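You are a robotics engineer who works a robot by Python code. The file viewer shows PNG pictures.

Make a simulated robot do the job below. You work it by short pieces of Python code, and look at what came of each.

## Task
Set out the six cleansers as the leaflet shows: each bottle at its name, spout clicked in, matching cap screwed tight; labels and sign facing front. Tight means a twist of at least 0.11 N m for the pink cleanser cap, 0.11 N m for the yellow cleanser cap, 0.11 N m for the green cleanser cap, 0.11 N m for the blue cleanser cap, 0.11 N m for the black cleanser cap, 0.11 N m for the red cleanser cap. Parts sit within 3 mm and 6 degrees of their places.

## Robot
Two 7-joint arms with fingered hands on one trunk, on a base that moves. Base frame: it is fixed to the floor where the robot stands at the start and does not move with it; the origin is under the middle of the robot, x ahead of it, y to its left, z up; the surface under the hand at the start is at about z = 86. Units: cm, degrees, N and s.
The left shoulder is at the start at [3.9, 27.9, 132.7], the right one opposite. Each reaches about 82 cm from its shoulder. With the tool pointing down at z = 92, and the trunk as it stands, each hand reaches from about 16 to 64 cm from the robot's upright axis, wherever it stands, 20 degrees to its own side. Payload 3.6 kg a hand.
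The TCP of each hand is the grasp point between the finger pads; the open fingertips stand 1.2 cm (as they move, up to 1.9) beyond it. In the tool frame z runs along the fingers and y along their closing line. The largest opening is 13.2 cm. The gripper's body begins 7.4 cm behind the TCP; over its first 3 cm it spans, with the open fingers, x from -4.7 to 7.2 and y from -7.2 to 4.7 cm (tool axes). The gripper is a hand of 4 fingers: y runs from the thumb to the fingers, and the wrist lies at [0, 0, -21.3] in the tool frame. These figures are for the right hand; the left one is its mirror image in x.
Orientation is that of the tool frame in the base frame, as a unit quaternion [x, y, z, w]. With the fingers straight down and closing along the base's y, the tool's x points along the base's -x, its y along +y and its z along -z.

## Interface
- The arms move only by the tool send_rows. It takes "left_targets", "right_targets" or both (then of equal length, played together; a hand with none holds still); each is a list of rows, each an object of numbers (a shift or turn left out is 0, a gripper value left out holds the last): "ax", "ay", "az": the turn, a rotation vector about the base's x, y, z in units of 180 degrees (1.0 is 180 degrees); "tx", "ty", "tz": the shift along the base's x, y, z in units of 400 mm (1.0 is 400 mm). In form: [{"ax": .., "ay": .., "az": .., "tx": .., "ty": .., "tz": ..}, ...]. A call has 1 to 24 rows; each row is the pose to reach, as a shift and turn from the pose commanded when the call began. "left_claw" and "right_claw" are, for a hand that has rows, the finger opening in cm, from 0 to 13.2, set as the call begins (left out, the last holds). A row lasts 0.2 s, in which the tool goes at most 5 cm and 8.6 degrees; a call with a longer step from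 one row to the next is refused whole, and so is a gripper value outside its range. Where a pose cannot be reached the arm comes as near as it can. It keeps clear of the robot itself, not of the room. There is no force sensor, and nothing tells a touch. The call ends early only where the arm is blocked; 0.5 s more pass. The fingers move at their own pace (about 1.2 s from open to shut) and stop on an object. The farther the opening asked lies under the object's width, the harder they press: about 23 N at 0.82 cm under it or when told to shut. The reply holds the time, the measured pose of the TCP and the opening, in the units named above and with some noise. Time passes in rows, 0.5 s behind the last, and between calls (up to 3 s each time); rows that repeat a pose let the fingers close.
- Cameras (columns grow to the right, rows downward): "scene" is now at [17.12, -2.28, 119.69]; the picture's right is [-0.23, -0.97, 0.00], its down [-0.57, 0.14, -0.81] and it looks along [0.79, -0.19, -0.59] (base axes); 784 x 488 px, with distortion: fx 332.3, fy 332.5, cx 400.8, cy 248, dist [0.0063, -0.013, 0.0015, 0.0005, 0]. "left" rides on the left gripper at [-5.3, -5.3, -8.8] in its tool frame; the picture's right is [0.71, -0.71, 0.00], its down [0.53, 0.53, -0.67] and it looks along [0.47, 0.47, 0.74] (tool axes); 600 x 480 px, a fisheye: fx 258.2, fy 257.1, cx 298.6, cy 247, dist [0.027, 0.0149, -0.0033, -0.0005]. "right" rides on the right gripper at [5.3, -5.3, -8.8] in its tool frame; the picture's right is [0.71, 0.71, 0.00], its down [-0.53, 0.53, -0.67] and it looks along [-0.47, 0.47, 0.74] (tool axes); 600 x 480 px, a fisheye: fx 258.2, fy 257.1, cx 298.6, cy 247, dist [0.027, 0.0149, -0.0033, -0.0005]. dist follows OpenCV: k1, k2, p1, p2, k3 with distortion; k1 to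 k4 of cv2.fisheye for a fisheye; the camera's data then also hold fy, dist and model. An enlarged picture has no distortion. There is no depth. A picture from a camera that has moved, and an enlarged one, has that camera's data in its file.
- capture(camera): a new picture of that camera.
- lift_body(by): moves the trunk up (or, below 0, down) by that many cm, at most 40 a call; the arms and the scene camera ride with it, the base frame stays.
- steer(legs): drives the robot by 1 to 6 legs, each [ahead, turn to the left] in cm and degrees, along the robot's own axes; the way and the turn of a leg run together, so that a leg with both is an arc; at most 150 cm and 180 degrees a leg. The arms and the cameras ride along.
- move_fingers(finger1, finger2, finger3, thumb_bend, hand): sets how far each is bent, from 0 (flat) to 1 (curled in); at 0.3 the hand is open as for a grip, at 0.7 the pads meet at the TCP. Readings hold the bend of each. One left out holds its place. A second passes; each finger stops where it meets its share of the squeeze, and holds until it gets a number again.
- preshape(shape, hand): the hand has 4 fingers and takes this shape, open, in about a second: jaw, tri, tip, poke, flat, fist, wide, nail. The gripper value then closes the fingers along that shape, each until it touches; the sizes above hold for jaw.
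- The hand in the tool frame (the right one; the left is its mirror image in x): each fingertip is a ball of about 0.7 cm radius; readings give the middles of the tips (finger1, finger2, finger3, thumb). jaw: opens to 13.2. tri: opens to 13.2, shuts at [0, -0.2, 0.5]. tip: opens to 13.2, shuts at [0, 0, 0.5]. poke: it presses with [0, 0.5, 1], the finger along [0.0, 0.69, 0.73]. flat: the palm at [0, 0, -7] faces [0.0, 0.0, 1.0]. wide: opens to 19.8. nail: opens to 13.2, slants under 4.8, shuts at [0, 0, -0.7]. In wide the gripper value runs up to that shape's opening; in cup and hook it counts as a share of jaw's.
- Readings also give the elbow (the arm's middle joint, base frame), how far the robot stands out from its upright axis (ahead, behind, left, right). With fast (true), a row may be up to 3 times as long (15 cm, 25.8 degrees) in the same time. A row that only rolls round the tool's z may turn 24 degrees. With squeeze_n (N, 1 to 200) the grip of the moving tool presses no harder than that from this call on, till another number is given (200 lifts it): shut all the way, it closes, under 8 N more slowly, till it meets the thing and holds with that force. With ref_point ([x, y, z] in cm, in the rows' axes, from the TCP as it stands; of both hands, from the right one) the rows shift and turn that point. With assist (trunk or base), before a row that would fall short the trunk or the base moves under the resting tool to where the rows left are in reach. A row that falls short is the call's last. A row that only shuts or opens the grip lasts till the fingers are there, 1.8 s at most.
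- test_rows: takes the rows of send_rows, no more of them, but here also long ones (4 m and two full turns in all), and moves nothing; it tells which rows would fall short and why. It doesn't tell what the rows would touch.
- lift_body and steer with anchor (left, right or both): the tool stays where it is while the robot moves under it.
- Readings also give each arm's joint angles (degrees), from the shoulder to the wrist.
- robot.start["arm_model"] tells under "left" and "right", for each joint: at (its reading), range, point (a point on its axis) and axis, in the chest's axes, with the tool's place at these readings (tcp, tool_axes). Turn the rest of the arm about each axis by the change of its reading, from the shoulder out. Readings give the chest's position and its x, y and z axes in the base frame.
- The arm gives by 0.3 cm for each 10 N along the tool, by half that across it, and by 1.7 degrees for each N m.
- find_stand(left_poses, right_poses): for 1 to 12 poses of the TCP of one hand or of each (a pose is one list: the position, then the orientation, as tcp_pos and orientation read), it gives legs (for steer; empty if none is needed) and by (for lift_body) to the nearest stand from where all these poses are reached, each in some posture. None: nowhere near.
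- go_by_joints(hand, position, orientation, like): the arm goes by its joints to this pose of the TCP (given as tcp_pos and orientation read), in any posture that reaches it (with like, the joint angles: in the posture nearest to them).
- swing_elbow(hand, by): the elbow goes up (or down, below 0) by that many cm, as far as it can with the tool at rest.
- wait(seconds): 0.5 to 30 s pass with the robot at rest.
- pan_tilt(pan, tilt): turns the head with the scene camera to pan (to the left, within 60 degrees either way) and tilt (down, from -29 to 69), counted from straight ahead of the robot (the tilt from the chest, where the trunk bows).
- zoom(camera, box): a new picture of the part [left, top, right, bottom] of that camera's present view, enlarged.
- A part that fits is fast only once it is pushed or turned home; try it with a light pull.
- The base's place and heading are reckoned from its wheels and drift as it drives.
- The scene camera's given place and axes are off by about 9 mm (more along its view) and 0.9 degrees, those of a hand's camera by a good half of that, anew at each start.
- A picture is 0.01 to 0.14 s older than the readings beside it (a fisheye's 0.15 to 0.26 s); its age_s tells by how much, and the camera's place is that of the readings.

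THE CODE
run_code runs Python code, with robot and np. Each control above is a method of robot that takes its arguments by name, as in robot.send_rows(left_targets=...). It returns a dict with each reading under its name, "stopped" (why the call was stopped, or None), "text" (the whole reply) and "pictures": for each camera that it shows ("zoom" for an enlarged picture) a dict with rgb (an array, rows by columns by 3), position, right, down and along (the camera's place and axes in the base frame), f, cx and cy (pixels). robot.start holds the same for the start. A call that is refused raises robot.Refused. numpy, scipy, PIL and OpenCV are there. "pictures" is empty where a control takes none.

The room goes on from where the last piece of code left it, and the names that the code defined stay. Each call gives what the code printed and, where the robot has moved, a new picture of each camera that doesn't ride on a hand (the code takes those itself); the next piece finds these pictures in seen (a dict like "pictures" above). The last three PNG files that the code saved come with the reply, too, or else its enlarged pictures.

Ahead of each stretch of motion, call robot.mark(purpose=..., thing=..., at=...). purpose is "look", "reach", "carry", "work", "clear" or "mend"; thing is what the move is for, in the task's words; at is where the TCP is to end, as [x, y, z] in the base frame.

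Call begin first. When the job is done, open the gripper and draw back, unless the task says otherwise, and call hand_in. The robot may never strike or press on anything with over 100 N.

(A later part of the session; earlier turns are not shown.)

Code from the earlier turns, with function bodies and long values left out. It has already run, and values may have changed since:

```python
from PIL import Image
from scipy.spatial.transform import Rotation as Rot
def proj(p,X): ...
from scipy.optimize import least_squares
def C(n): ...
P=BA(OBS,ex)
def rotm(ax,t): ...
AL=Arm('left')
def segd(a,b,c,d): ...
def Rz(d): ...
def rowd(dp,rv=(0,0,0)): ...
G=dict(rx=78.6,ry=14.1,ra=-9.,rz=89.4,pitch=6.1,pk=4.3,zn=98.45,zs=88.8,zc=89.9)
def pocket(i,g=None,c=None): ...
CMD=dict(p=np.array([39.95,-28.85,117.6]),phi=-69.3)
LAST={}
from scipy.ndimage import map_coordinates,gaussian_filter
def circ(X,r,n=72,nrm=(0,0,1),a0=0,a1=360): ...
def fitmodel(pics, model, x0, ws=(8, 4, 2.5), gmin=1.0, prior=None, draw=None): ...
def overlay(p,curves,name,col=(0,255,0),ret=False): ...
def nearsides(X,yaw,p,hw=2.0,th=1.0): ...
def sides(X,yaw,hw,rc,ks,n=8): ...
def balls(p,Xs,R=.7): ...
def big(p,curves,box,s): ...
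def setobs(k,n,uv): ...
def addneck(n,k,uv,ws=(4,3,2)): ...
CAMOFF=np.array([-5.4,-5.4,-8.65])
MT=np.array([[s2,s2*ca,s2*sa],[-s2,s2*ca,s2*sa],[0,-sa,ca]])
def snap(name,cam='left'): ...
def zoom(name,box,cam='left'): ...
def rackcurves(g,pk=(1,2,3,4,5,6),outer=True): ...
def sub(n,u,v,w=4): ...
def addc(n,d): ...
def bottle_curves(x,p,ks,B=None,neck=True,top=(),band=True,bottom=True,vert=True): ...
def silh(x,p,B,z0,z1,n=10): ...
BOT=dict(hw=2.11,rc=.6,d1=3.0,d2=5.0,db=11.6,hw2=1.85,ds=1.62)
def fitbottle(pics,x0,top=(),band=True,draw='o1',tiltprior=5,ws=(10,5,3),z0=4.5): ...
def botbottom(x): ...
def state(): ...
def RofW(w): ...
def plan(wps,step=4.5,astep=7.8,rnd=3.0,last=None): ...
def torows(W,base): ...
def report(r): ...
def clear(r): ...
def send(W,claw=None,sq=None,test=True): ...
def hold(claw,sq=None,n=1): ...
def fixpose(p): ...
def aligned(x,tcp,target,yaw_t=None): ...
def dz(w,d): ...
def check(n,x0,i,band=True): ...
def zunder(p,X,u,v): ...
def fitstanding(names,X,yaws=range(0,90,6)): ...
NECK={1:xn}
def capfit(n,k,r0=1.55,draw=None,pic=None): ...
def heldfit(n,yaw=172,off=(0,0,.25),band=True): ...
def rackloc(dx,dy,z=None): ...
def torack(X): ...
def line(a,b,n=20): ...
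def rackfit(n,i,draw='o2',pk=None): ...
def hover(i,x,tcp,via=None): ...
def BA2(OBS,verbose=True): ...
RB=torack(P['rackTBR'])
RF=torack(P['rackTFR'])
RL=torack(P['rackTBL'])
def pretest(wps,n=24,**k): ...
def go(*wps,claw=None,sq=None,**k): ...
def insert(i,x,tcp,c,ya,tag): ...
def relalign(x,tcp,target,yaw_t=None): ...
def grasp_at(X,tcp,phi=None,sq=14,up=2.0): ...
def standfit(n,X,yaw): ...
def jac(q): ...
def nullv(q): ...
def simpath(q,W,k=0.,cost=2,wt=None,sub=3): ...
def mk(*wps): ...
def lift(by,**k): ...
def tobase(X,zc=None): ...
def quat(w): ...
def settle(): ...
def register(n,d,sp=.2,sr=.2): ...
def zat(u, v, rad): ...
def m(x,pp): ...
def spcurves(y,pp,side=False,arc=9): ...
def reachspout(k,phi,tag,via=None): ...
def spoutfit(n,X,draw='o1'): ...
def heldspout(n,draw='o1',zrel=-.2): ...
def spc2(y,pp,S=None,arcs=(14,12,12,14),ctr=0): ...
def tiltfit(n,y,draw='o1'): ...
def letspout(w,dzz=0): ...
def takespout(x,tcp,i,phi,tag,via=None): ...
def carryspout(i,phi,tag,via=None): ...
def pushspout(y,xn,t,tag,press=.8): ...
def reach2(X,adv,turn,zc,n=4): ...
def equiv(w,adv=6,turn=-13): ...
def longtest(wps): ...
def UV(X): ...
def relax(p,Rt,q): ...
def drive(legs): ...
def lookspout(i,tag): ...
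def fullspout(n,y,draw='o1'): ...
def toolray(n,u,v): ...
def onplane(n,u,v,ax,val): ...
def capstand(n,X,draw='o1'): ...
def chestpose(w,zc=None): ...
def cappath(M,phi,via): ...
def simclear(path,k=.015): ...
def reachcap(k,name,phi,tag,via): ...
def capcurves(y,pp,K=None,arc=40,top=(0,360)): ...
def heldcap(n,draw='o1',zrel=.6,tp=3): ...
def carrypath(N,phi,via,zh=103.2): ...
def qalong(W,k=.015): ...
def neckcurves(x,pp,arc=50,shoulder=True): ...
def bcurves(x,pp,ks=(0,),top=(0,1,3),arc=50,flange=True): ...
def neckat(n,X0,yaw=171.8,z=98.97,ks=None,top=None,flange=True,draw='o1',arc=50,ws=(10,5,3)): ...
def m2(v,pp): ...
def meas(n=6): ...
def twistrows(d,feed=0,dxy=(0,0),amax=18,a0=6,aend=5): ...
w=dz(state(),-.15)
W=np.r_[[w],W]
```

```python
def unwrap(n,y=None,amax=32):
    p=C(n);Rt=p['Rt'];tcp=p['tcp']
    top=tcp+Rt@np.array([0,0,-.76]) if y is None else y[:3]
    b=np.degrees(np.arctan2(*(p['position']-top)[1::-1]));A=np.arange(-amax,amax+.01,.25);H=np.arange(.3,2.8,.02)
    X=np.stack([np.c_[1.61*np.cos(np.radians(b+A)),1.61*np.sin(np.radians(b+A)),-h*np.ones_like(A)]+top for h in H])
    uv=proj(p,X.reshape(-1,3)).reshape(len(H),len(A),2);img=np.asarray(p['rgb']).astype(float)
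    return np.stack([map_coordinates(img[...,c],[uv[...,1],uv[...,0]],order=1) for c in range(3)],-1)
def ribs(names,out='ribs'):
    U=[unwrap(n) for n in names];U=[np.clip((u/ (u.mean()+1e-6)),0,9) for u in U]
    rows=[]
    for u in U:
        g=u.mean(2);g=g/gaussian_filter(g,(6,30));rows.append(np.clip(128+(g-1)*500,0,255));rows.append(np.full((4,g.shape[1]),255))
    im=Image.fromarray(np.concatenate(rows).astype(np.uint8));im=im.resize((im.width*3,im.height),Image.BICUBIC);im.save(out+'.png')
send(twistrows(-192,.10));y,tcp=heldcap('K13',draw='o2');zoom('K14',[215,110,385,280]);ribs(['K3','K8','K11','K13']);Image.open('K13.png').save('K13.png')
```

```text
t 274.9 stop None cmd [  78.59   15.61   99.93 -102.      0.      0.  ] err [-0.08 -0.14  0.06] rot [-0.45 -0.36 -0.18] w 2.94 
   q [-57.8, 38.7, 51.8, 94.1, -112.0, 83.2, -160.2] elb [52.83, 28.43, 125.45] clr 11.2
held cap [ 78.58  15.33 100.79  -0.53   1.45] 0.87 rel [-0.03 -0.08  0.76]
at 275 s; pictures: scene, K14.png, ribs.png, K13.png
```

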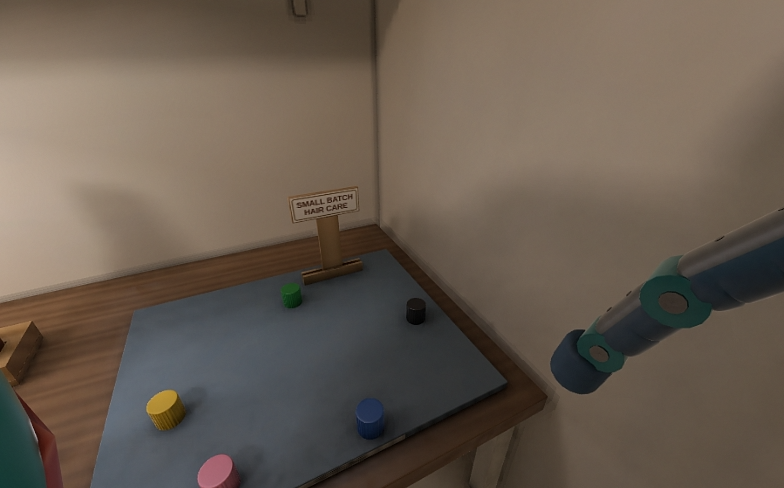

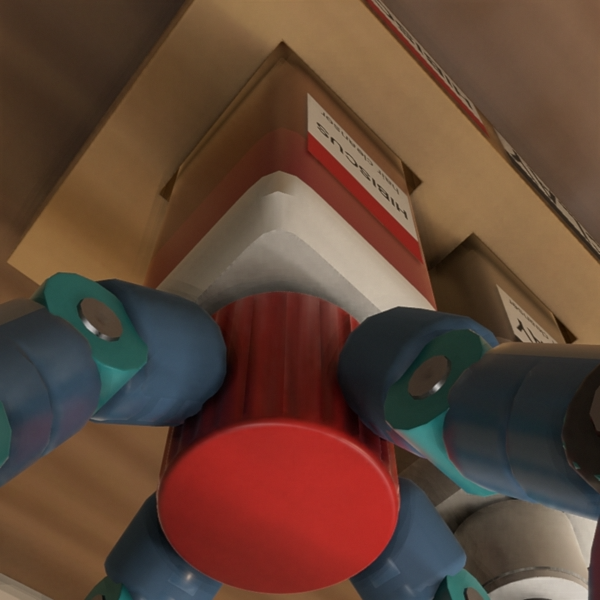

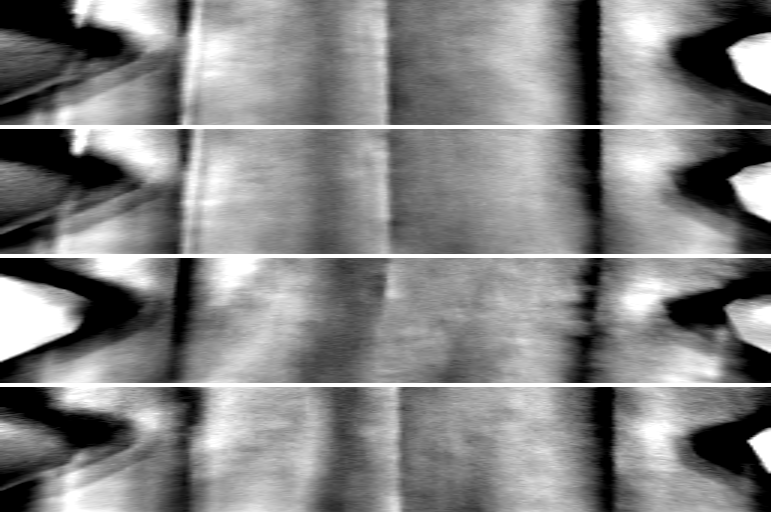

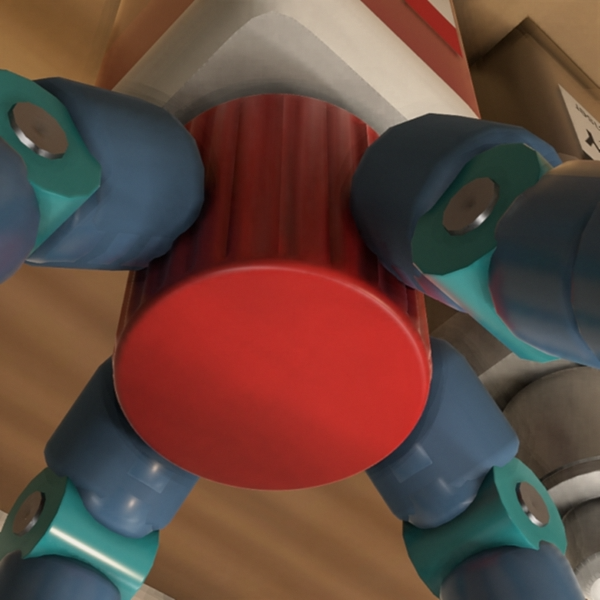

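```python
def regrip(back,claw=4.0,dzz=0):
    W=twistrows(back,-dzz,amax=23,a0=9,aend=8);return send(np.r_[[state()],W],claw=claw)
regrip(317);y,tcp=heldcap('K15',draw='o2');print(LAST['r']['left_fingertips'])
```

```text
Traceback (most recent call last):
  File "code142", line 4, in <module>
    regrip(317);y,tcp=heldcap('K15',draw='o2');print(LAST['r']['left_fingertips'])
    ~~~~~~^^^^^
  File "code142", line 3, in regrip
    W=twistrows(back,-dzz,amax=23,a0=9,aend=8);return send(np.r_[[state()],W],claw=claw)
                                                      ~~~~^^^^^^^^^^^^^^^^^^^^^^^^^^^^^^
  File "code46", line 34, in send
    if not t.startswith('every row'): raise RuntimeError(t)
                                      ^^^^^^^^^^^^^^^^^^^^^
RuntimeError: left hand would fall short: row 10, 11, 12, 13, 14, 15, 16, 17 (row 10: joint 1, 7 at its end (1 is at the shoulder); short by 0.1 cm and 161.0 degrees; another posture of the arm reaches the last pose; with assist the robot looks for a place from which the rows are in reach)
left fingertips at the last pose, as now bent (base frame): [[76.8, 14.4, 99.4], [79.7, 13.9, 99.4], [80.0, 16.6, 99.4], [77.5, 17.1, 99.5]]
at 275 s; pictures: scene
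```

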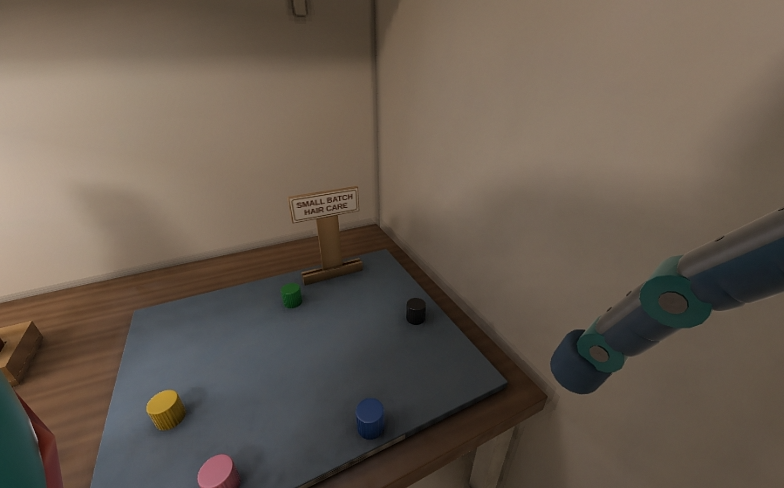

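```python
def torows(W,base):
    out=[]
    for w in W:
        v=np.degrees((RofW(w)*RofW(base).inv()).as_rotvec());d=w[3]-base[3]
        if abs(d)>170 and v[2]*d<0:
            a=np.linalg.norm(v);v=v/a*(a-360)
        out.append(rowd(w[:3]-base[:3],v))
    return out
W=np.r_[[state()],twistrows(317,0,amax=23,a0=9,aend=8)];rows=torows(W,state());print([round(r['az'],3) for r in rows]);print(robot.test_rows(left_targets=rows)['text'])
```

```text
[0.0, 0.048, 0.145, 0.269, 0.393, 0.517, 0.641, 0.765, 0.889, 1.013, 1.136, 1.26, 1.384, 1.508, 1.632, 1.718, 1.761]
every row is in reach
left fingertips at the last pose, as now bent (base frame): [[76.8, 14.4, 99.4], [79.7, 13.9, 99.4], [80.0, 16.6, 99.4], [77.5, 17.1, 99.5]]
at 275 s; pictures: scene
```

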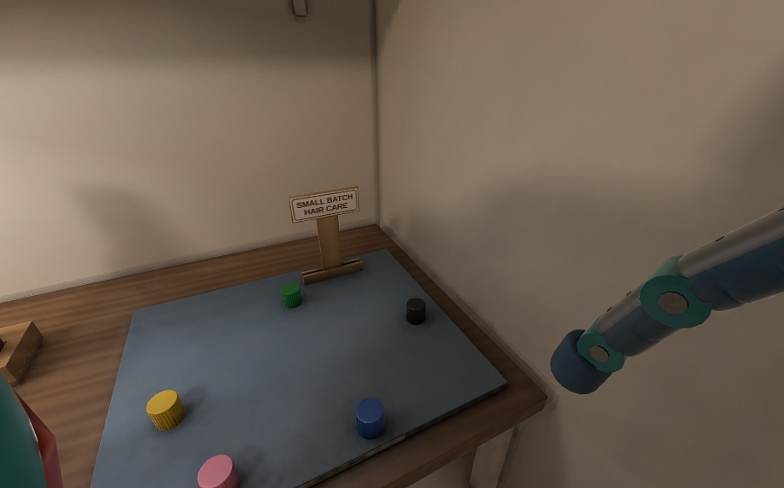

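```python
regrip(317);y,tcp=heldcap('K15',draw='o2');print(LAST['r']['left_fingertips'])
```

```text
t 279.4 stop None cmd [ 78.59  15.61  99.93 215.     0.     0.  ] err [-0.05 -0.04  0.  ] rot [-0.29 -0.21  0.38] w 4.04 
   q [-40.2, 28.1, 67.7, 94.6, -131.2, 102.2, 145.8] elb [50.94, 23.62, 116.78] clr 6.2
held cap [ 78.6   15.34 100.81   1.03   0.55] 0.74 rel [-0.09 -0.13  0.92]
[[-2.57, -0.03, 0.56], [0.0, 2.59, 0.5], [2.71, 0.03, 0.51], [-0.04, -2.78, 0.46]]
at 279 s; pictures: scene, K15.png, o2.png
```

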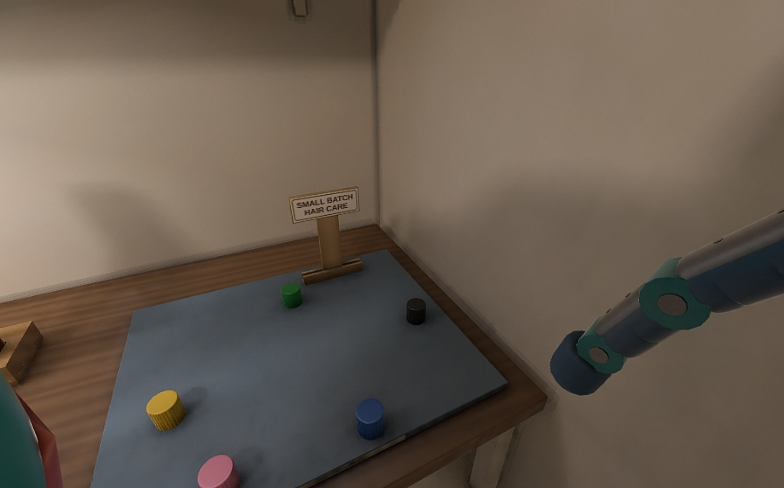

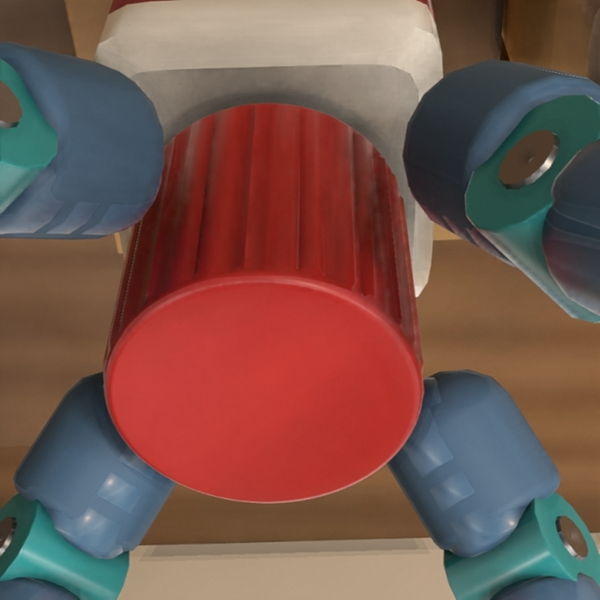

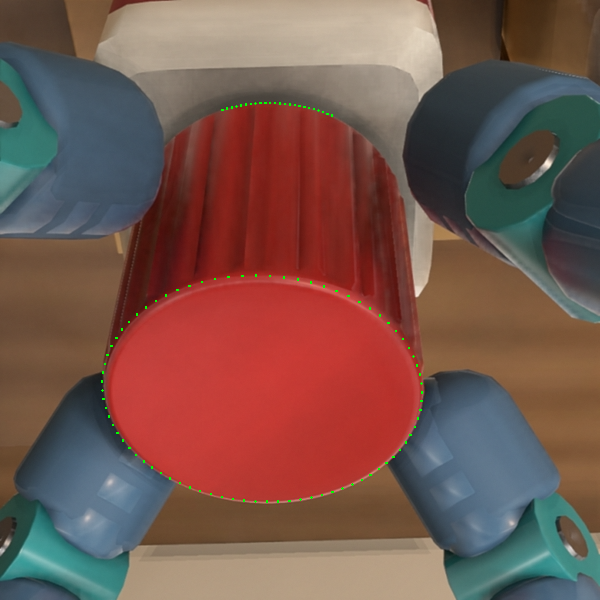

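```python
r=robot.swing_elbow(hand='left',by=10);report(r);print(r['text'][:200],UV(r['right_elbow']))
```

```text
t 280.5 stop None cmd [ 78.59  15.61  99.93 215.     0.     0.  ] err [ 0.   -0.04  0.03] rot [-0.22 -0.07  0.17] w 4.04 
   q [-58.8, 39.8, 50.6, 93.9, -110.9, 82.0, 157.8] elb [53.24, 28.62, 126.33] clr 11.7
t: 280.5
left_tcp_pos: [78.59, 15.57, 99.96]
left_orientation: [0.953, 0.302, 0.0, 0.002]
left_width: 4.04
left_shape: jaw
left_bend: [0.58, 0.58, 0.58, 0.58]
left_fingertips: [[-2.57, -0.03, 0.56], [ [  1.62 -25.56 160.87]
at 281 s; pictures: scene
```

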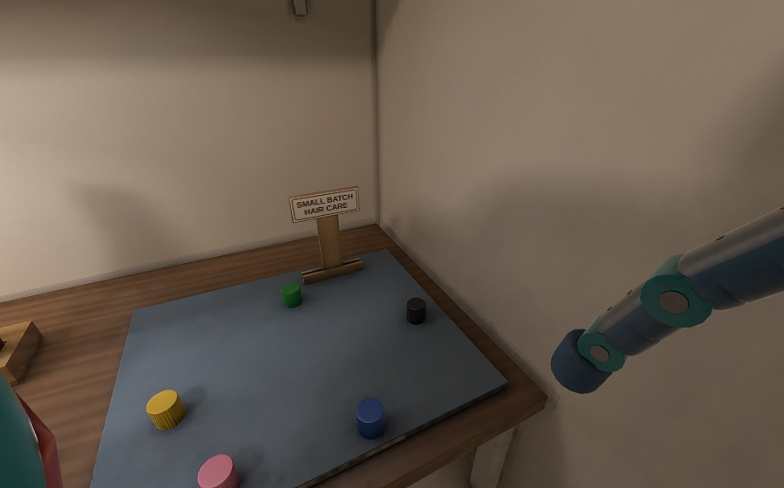

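```python
y,tcp=heldcap('K16',draw='o2')
w=state();w[:2]+=np.clip(y[:2]-tcp[:2],-.2,.2)*.8;w[2]-=.08
send([w,w],claw=0,sq=12);y,tcp=heldcap('K17',draw='o2')
send(twistrows(-117,.1));y,tcp=heldcap('K18',draw='o2');snap('K19');ribs(['K16','K17','K18']);Image.open('K18.png').save('K18.png')
```

```text
held cap [ 78.65  15.31 100.82  -0.11   1.61] 0.76 rel [-0.07 -0.14  0.91]
t 281.4 stop None cmd [ 78.53  15.5   99.85 215.     0.     0.  ] err [ 0.11 -0.09  0.11] rot [-0.22 -0.07  0.17] w 2.55 
   q [-57.4, 38.7, 51.4, 94.0, -112.3, 83.2, 157.3] elb [52.91, 28.23, 125.61] clr 11.3
held cap [ 78.56  15.35 101.     0.71   0.73] 0.73 rel [-0.05 -0.    1.1 ]
t 283.7 stop None cmd [78.53 15.5  99.75 98.    0.    0.  ] err [ 0.02 -0.15 -0.03] rot [ 0.14  0.33 -0.13] w 2.84 
   q [-55.7, 37.9, 52.7, 93.7, -113.9, 85.6, 39.2] elb [52.87, 28.07, 124.69] clr 10.7
held cap [ 78.67  15.39 100.57  -4.06   3.39] 0.7 rel [0.07 0.14 0.87]
at 284 s; pictures: scene, K19.png, ribs.png, K18.png
```

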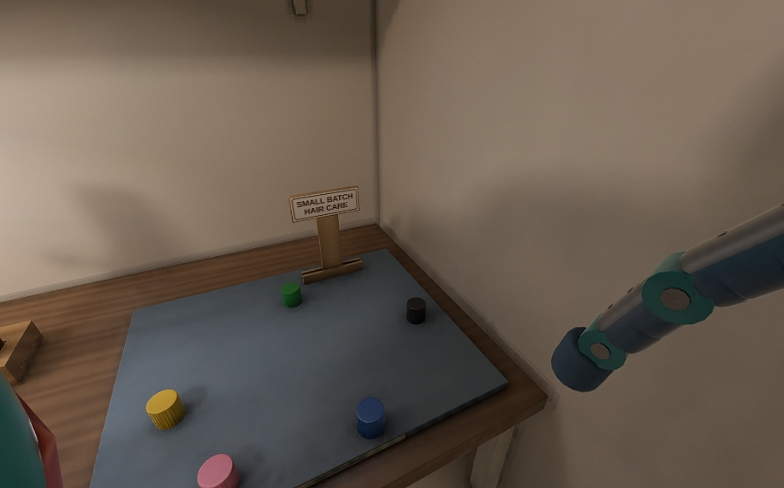

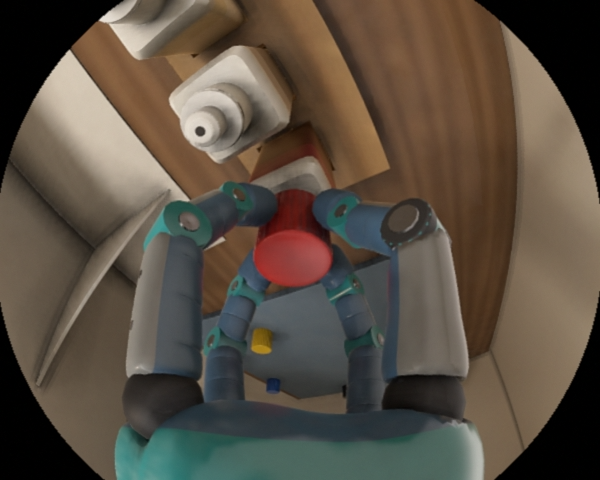

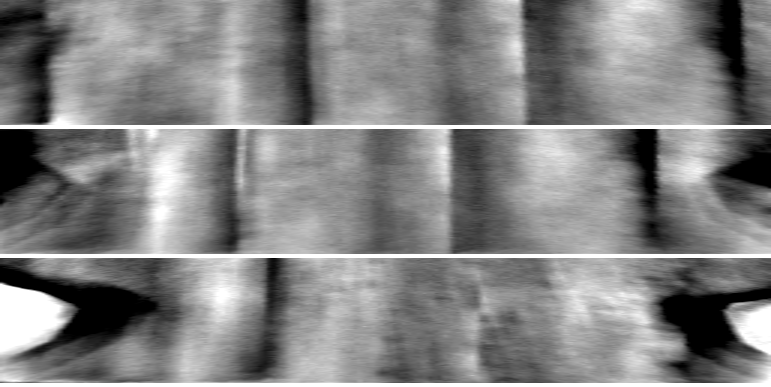

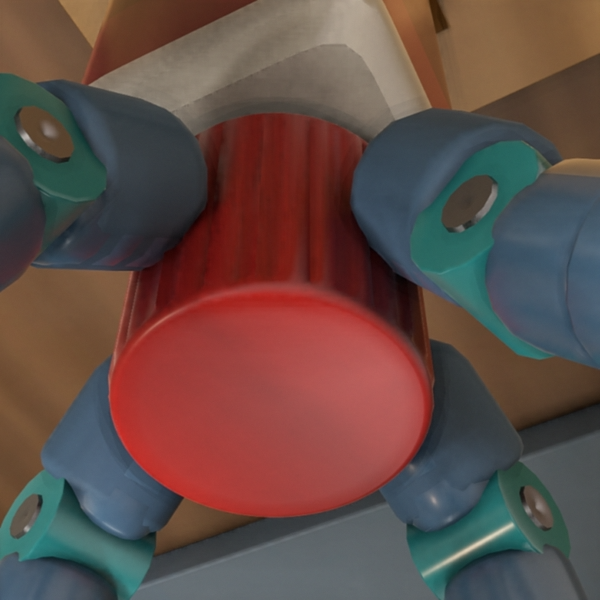

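```python
send(twistrows(-27,.0));y,tcp=heldcap('K20',draw='o2',zrel=1.0,tp=.3);ribs(['K17','K18','K20']);Image.open('K20.png').save('K20.png')
```

```text
t 285.0 stop None cmd [78.53 15.5  99.75 71.    0.    0.  ] err [-0.02 -0.13 -0.06] rot [0.12 0.23 0.29] w 2.8 
   q [-53.5, 36.1, 54.7, 93.9, -116.4, 88.1, 11.3] elb [52.35, 27.58, 123.37] clr 9.9
held cap [ 78.59  15.36 100.8   -0.44   0.43] 0.78 rel [0.1  0.1  1.16]
at 285 s; pictures: scene, o2.png, ribs.png, K20.png
```

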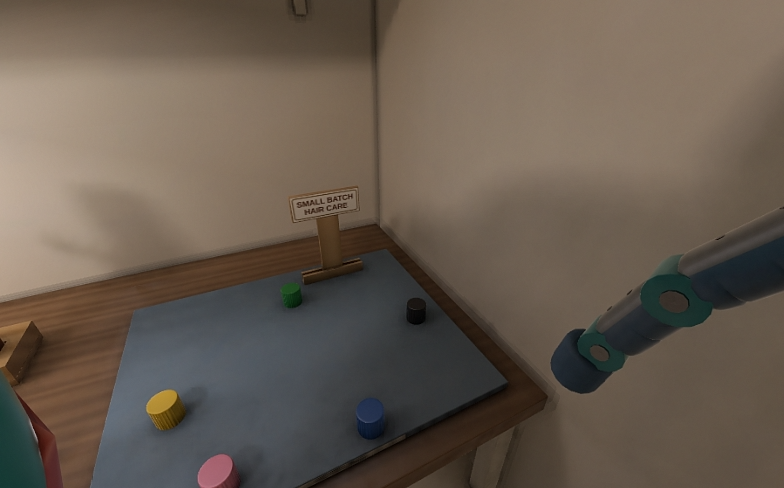

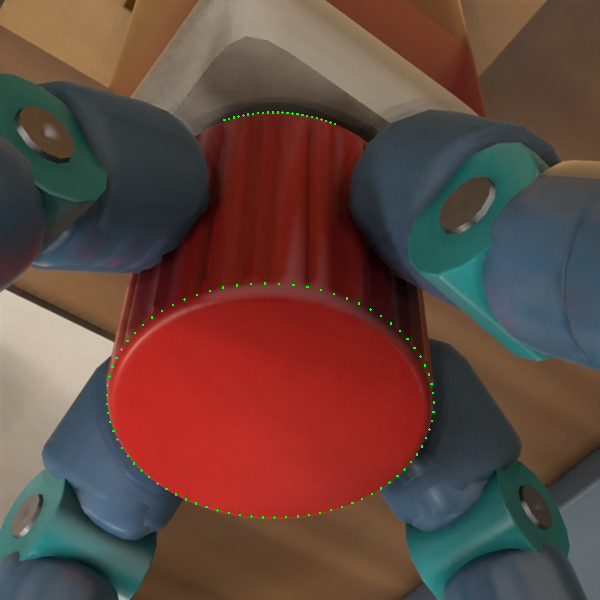

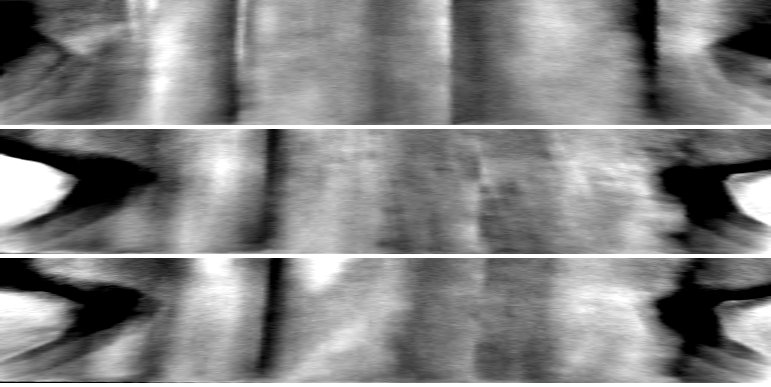

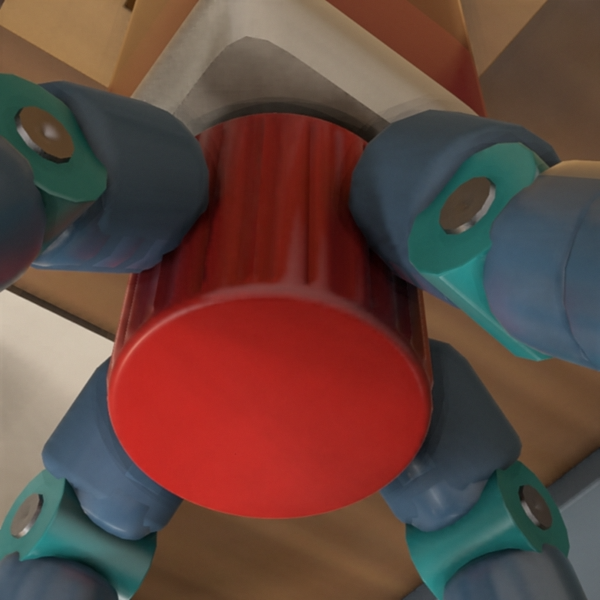

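```python
def visible(c,pp,occl=True):
    return c
def gapcurves(v,pp,ks):
    X=np.array([v[0],v[1],v[4]]);b=np.degrees(np.arctan2(*(pp['position']-X)[1::-1]));S=X-[0,0,BOT['ds']]
    cs=[circ(S+[0,0,v[3]],1.62,30,a0=b-20,a1=b+20)]
    for c in sides(S,v[2],1.83,.6,ks,n=24): cs.append(c)
    return cs
def gapfit(n,X0,yaw=171,gap=.5,draw='o1'):
    p=C(n);X0=np.array(X0,float);ks=nearsides(X0,yaw,p,th=.3)
    S=X0-[0,0,BOT['ds']];u=(p['position']-X0)[:2];u/=np.linalg.norm(u)
    sel=[((c-S)[:,:2]@u>.9) for c in sides(S,yaw,1.83,.6,range(4),n=24)]
    def m(v,pp):
        X=np.array([v[0],v[1],X0[2]]);b=np.degrees(np.arctan2(*(pp['position']-X)[1::-1]));S=X-[0,0,BOT['ds']]
        cs=[circ(S+[0,0,v[3]],1.62,40,a0=b-22,a1=b+22),circ(S+[0,0,v[3]+v[4]],1.59,60,a0=b+180-75,a1=b+180+75)]
        cs+=[c[s] for c,s in zip(sides(S,v[2],1.83,.6,range(4),n=24),sel) if s.sum()>3]
        return cs
    best=None
    for g in (gap-.2,gap,gap+.2):
        v,i=fitmodel([p],m,[X0[0],X0[1],yaw,g,3.05],ws=(14,7,4,2.5),gmin=.4,prior=[9,9,9,9,9])
        if best is None or i>best[1]: best=(v,i)
    v,i=best;overlay(p,m(v,p),draw);print(n,'gap fit',v,i);return v
for n in ('K8','K11','K13','K15','K16','K17','K18','K20'):
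    p=C(n);gapfit(n,[p['tcp'][0],p['tcp'][1],98.85],gap=.6,draw={'K8':'o1','K13':'o2'}.get(n,'o3'))
```

```text
K8 gap fit [ 78.65  15.25 172.18   0.74   3.07] 0.99
K11 gap fit [ 78.58  15.27 169.5    0.59   3.11] 0.89
K13 gap fit [ 78.59  15.34 169.11   0.43   3.09] 0.96
K15 gap fit [ 78.64  15.35 172.23   0.45   3.09] 0.98
K16 gap fit [ 78.66  15.29 170.74   0.46   3.09] 0.99
K17 gap fit [ 78.69  15.34 170.66   0.47   3.17] 0.99
K18 gap fit [ 78.53  15.24 169.23   0.35   3.14] 0.95
K20 gap fit [ 78.44  15.28 167.83   0.3    3.15] 0.92
at 285 s; pictures: o1.png, o2.png, o3.png
```

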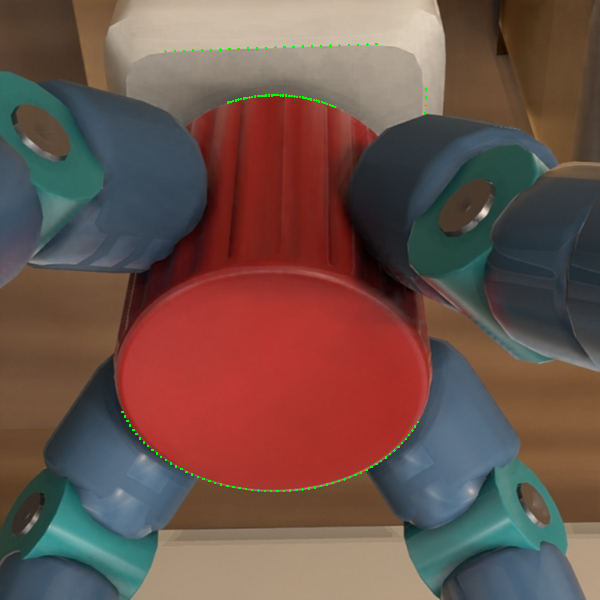

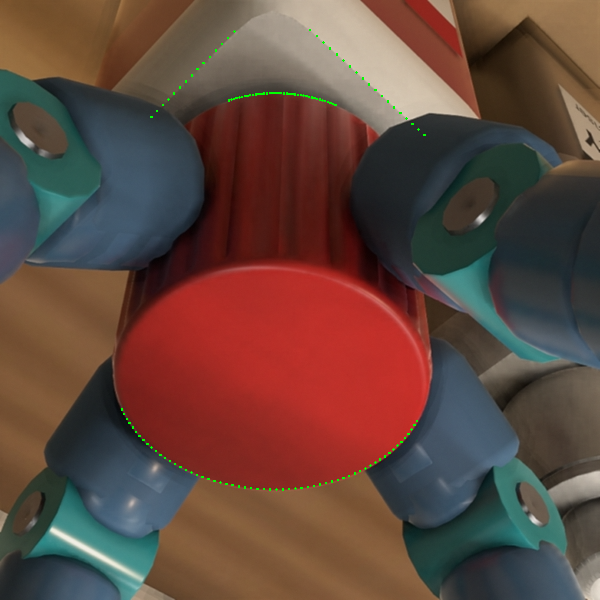

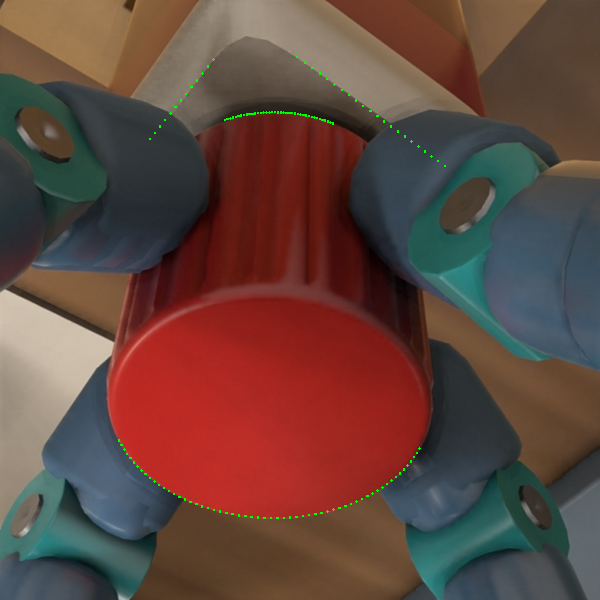

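```python
send(twistrows(-27,.0));zoom('K21',[235,165,365,305]);p=C('K21');gapfit('K21',[p['tcp'][0],p['tcp'][1],98.85],yaw=168,gap=.3,draw='o1');ribs(['K18','K20','K21']);zoom('K22',[180,60,420,260])
```

```text
t 286.3 stop None cmd [78.53 15.5  99.75 44.    0.    0.  ] err [-0.07 -0.07 -0.03] rot [0.06 0.15 0.16] w 2.8 
   q [-54.4, 36.5, 54.1, 94.0, -115.6, 87.1, -15.5] elb [52.46, 27.74, 123.7] clr 10.1
K21 gap fit [ 78.5   15.46 168.31   0.31   3.13] 0.99
at 286 s; pictures: scene, o1.png, ribs.png, K22.png
```

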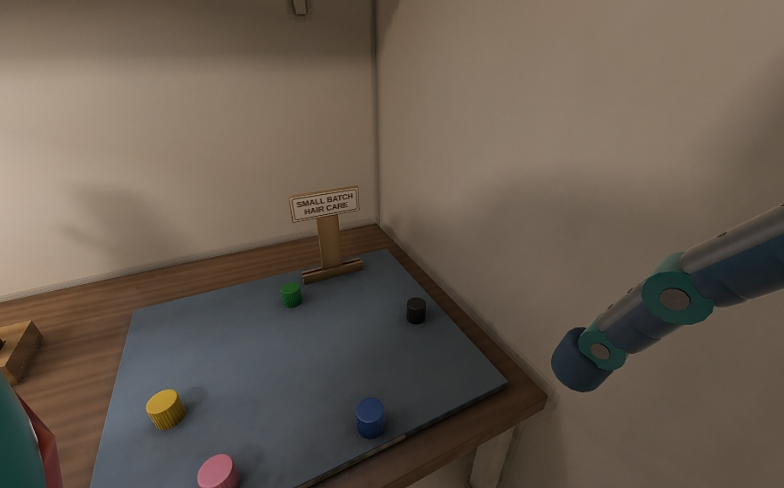

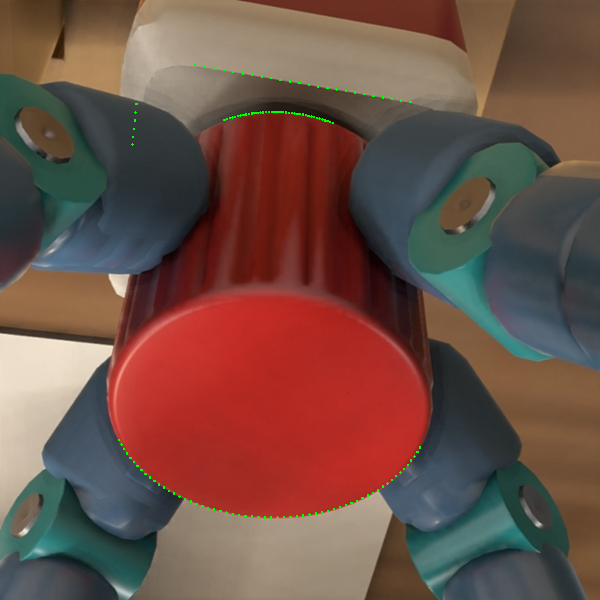

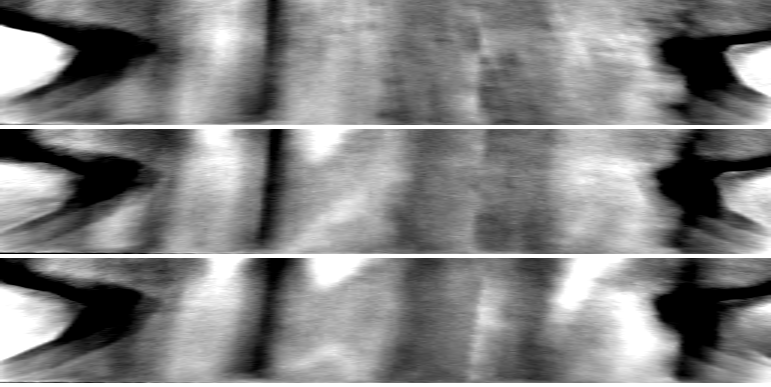

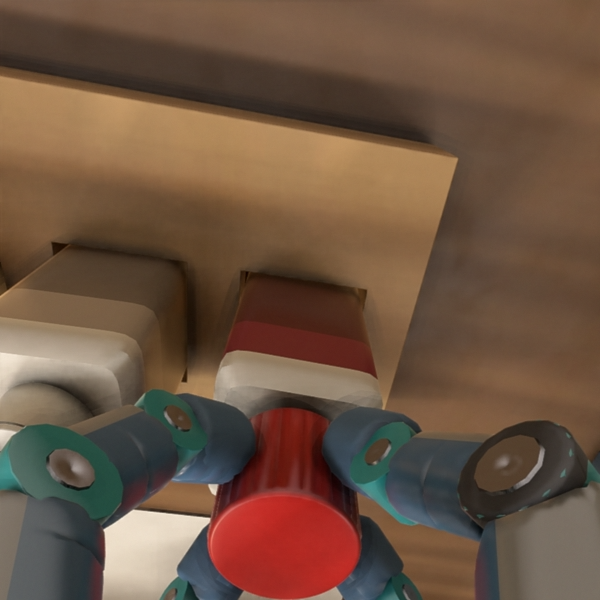

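```python
send(twistrows(-81,.05,amax=14));zoom('K23',[235,165,365,305]);p=C('K23');gapfit('K23',[p['tcp'][0],p['tcp'][1],98.85],yaw=168,gap=.25,draw='o1');ribs(['K20','K21','K23']);zoom('K24',[180,60,420,260])
```

```text
t 288.4 stop None cmd [ 78.53  15.5   99.7  -37.     0.     0.  ] err [-0.05 -0.21 -0.14] rot [ 0.14 -0.29  0.89] w 2.88 
   q [-55.0, 36.7, 53.1, 94.2, -115.4, 85.8, -95.1] elb [52.25, 27.88, 124.16] clr 10.3
K23 gap fit [ 78.43  15.23 168.77   0.25   3.08] 0.95
at 288 s; pictures: scene, o1.png, ribs.png, K24.png
```

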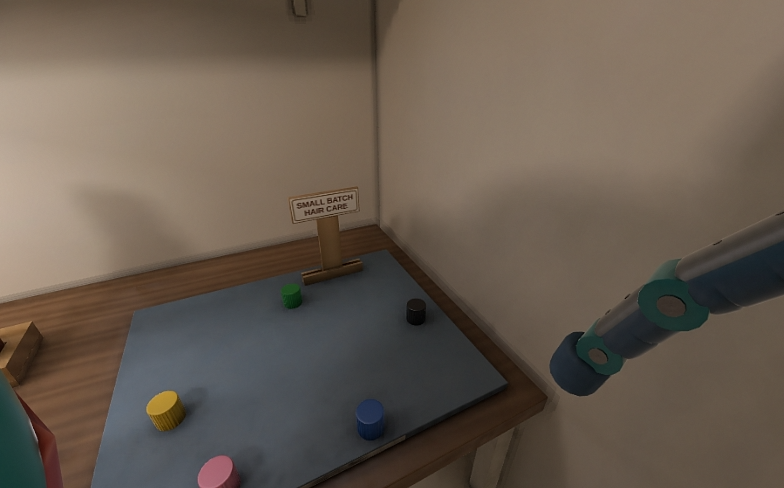

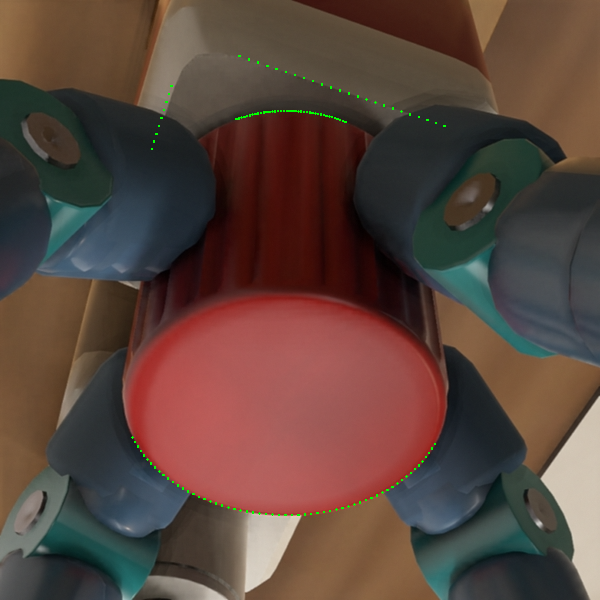

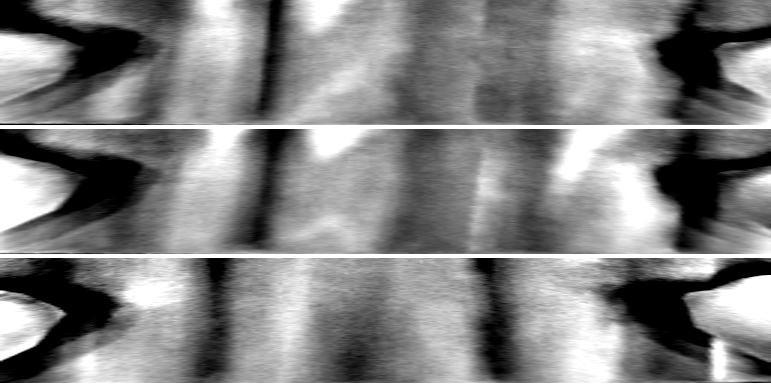

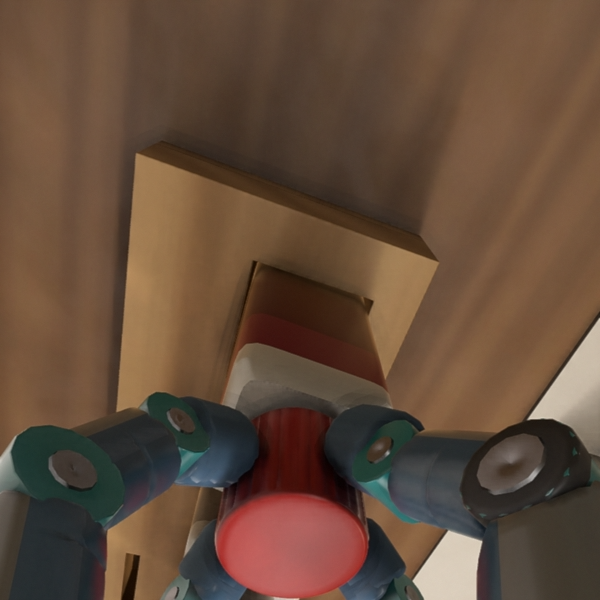

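```python
print(RF,RB,RL)
def rackedges(n,i=6,draw='o1',ylim=(-4,8)):
    p=C(n);y0=(6-i)*G['pitch']
    cs=[line(rackloc(RB[0],max(RB[1]+.2,y0+ylim[0])),rackloc(RB[0],y0+ylim[1]),30),line(rackloc(RF[0],max(RB[1]+.2,y0+ylim[0])),rackloc(RF[0],y0+ylim[1]),30)]
    if i==6: cs.append(line(rackloc(RF[0]+.2,RB[1]),rackloc(RB[0]-.2,RB[1]),24))
    c0=pocket(i)
    def m(x,pp): R=rotm([0,0,1],np.radians(x[3]));return [(c-c0)@R.T+c0+x[:3] for c in cs]
    x,q=fitmodel([p],m,[0,.3,0,0],ws=(12,6,3),draw=draw,prior=[.5,.5,.1,.5]);print(n,'rack offset',x,q)
rackedges('K24',ylim=(-4,1));rackedges('K4',draw='o2',ylim=(-4,6));rackedges('K22',draw='o3',ylim=(-4,8))
```

```text
[-3.8  -4.03 -0.  ] [ 6.18 -3.99 -0.  ] [ 6.18 34.99  0.  ]
K24 rack offset [-0.15  0.13 -0.03 -0.14] 0.98
K4 rack offset [-0.02  0.12 -0.17  0.32] 0.84
K22 rack offset [-0.08  0.23  0.15 -0.99] 0.79
at 288 s; pictures: o1.png, o2.png, o3.png
```

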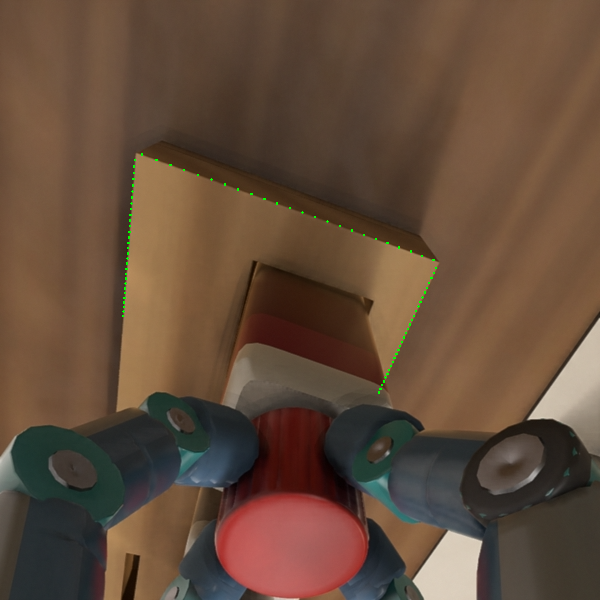

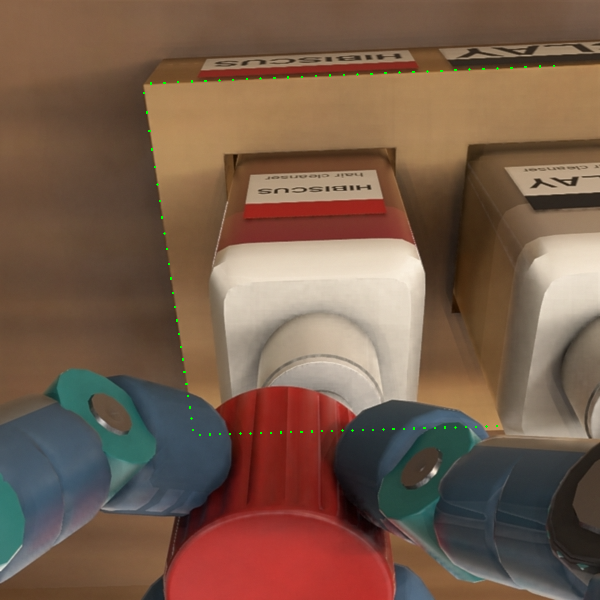

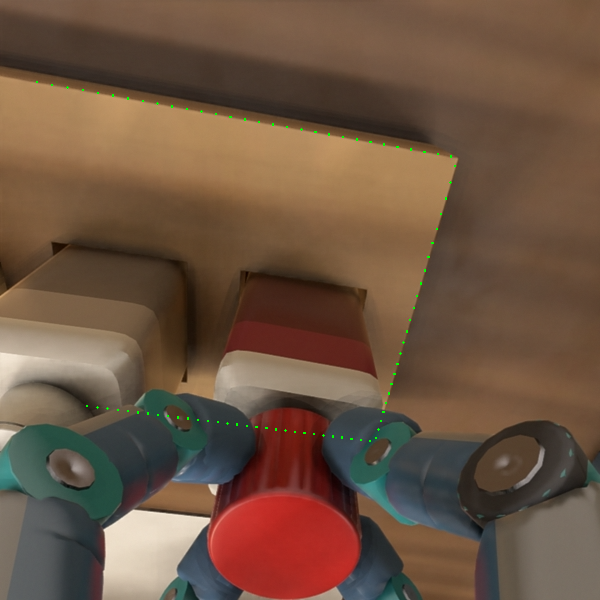

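```python
w=state();w[3]+=4.5;w[:2]+=[.08,.04];send([w]);
robot.mark(purpose='clear',thing='red cleanser cap',at=[78.5,15.5,104.5])
hold(4.4);zoom('K25',[235,165,365,305]);p=C('K25');gapfit('K25',[p['tcp'][0],p['tcp'][1],98.85],yaw=171,gap=.25,draw='o1')
def elb(q):
    h_=LAST['r']['robot x, y, heading'][2];o=np.array(LAST['r']['chest position']);a=P['leafTR'];pts=Rz(h_+.3).apply(AL.fk(q)[2])+o
    return pts[3],min(segd(pts[3],pts[5],a,a+[5.9,42,0]),segd(pts[1],pts[3],a,a+[5.9,42,0]))
def ikfix(w,q0,j1):
    p,Rt=chestpose(w)
    def f(v):
        q=np.r_[j1,v];x,R,pts,axs=AL.fk(q);return np.r_[p-x,Rot.from_matrix(Rt@R.T).as_rotvec()*20]
    s=least_squares(f,q0[1:]);return np.r_[j1,s.x],np.abs(s.fun).max()
for i in (6,5,4,3):
    q=np.array([-55,37,53,94,-115,86,0.])
    for j1 in (-62,-54,-46,-40):
        q,e=ikfix(np.r_[NECK[i][:2],99.8,60,0,0],q,j1);print(i,q.round(),round(e,2),elb(q)[0].round(1),round(elb(q)[1],1))
```

```text
t 289.1 stop None cmd [ 78.61  15.54  99.7  -32.5    0.     0.  ] err [-0.03 -0.15 -0.17] rot [ 0.08 -0.14  0.56] w 2.88 
   q [-54.5, 36.7, 53.5, 93.7, -115.6, 86.3, -91.3] elb [52.48, 27.75, 124.3] clr 10.4
t 290.2 stop None cmd [ 78.61  15.54  99.7  -32.5    0.     0.  ] err [-0.07 -0.03 -0.06] rot [-0.03 -0.11  0.23] w 4.44 
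   q [-54.6, 36.8, 53.4, 93.8, -115.6, 86.2, -91.6] elb [52.61, 27.91, 124.17] clr 10.4
K25 gap fit [ 78.33  15.7  171.82  -0.42   3.5 ] 0.73
6 [ -62.   44.   46.   94. -107.   76.    6.] 0.0 [ 54.3  28.9 128.7] 12.9
6 [ -54.   37.   53.   95. -116.   87.    2.] 0.0 [ 52.7  27.8 124. ] 10.3
6 [ -46.   32.   60.   95. -124.   96.   -3.] 0.0 [ 51.7  25.6 119.8] 7.9
6 [ -40.   29.   66.   95. -131.  102.   -8.] 0.0 [ 51.2  23.6 117.1] 6.3
5 [ -62.   40.   51.   86. -107.   78.   -7.] 0.0 [ 52.6  29.7 127.9] 12.3
5 [ -54.   34.   59.   86. -117.   88.  -11.] 0.0 [ 51.5  28.2 123.5] 10.0
5 [ -46.   30.   68.   87. -126.   96.  -16.] 0.0 [ 50.9  26.  119.6] 7.8
5 [ -40.   28.   74.   87. -134.  102.  -20.] 0.0 [ 50.9  23.9 117.2] 6.4
4 [ -62.   39.   54.   75. -106.   78.  -19.] 0.0 [ 52.3  29.8 127.8] 12.3
4 [ -54.   34.   64.   75. -117.   87.  -23.] 0.0 [ 51.5  28.3 123.7] 10.1
4 [ -46.   31.   74.   76. -128.   95.  -28.] 0.0 [ 51.4  26.1 120.2] 8.2
4 [ -40.   30.   81.   76. -137.  100.  -32.] 0.0 [ 51.7  24.1 118. ] 6.8
3 [ -62.   42.   55.   60. -102.   76.  -32.] 0.0 [ 53.4  29.4 128.5] 12.7
3 [ -54.   37.   68.   61. -117.   85.  -35.] 0.0 [ 52.8  28.1 124.7] 10.7
3 [ -46.   35.   80.   61. -131.   93.  -40.] 0.0 [ 53.1  26.  121.5] 8.9
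3 [ -40.   34.   89.   61. -141.   98.  -45.] 0.0 [ 53.7  24.1 119.5] 7.7
at 290 s; pictures: scene, K25.png, o1.png
```

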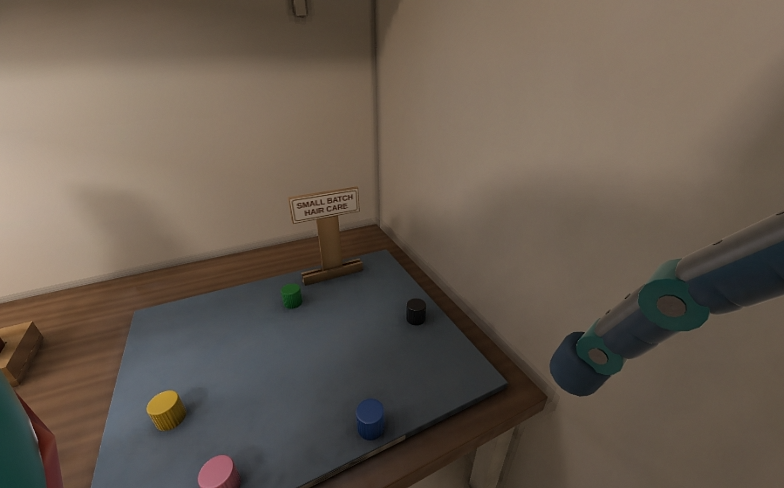

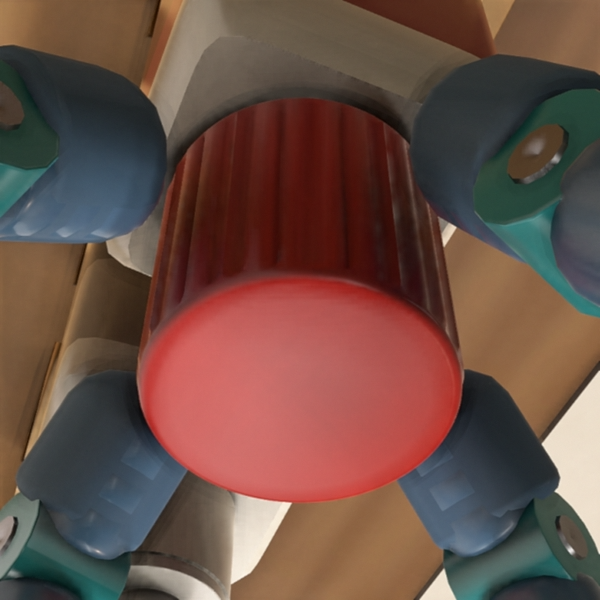

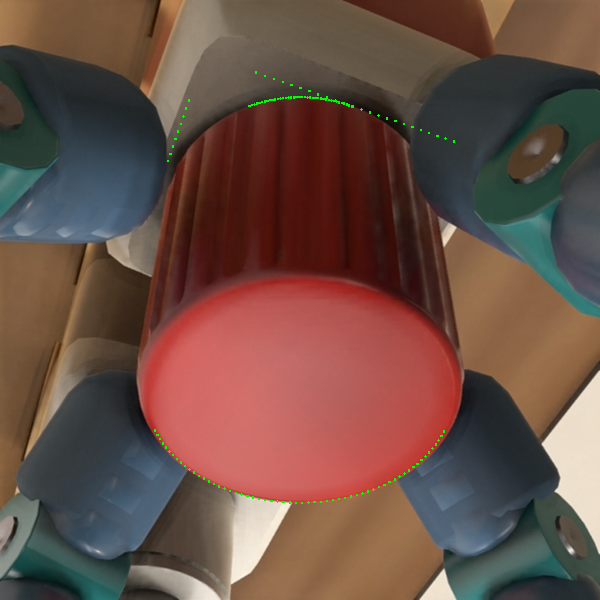

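```python
y,tcp=heldcap('K25',draw='o2',zrel=.9,tp=1)
v=gapfit('K25',[y[0],y[1],98.85],yaw=170,gap=.25,draw='o1');zoom('K26',[215,105,385,275]);rackedges('K26',ylim=(-4,3),draw='o3')
```

```text
held cap [ 78.41  15.3  100.67  -1.48  -0.39] 0.81 rel [-0.2  -0.2   1.01]
K25 gap fit [ 78.4   15.35 169.11   0.25   3.13] 0.97
K26 rack offset [-0.18  0.28  0.1   0.15] 0.97
at 290 s; pictures: o1.png, K26.png, o3.png
```

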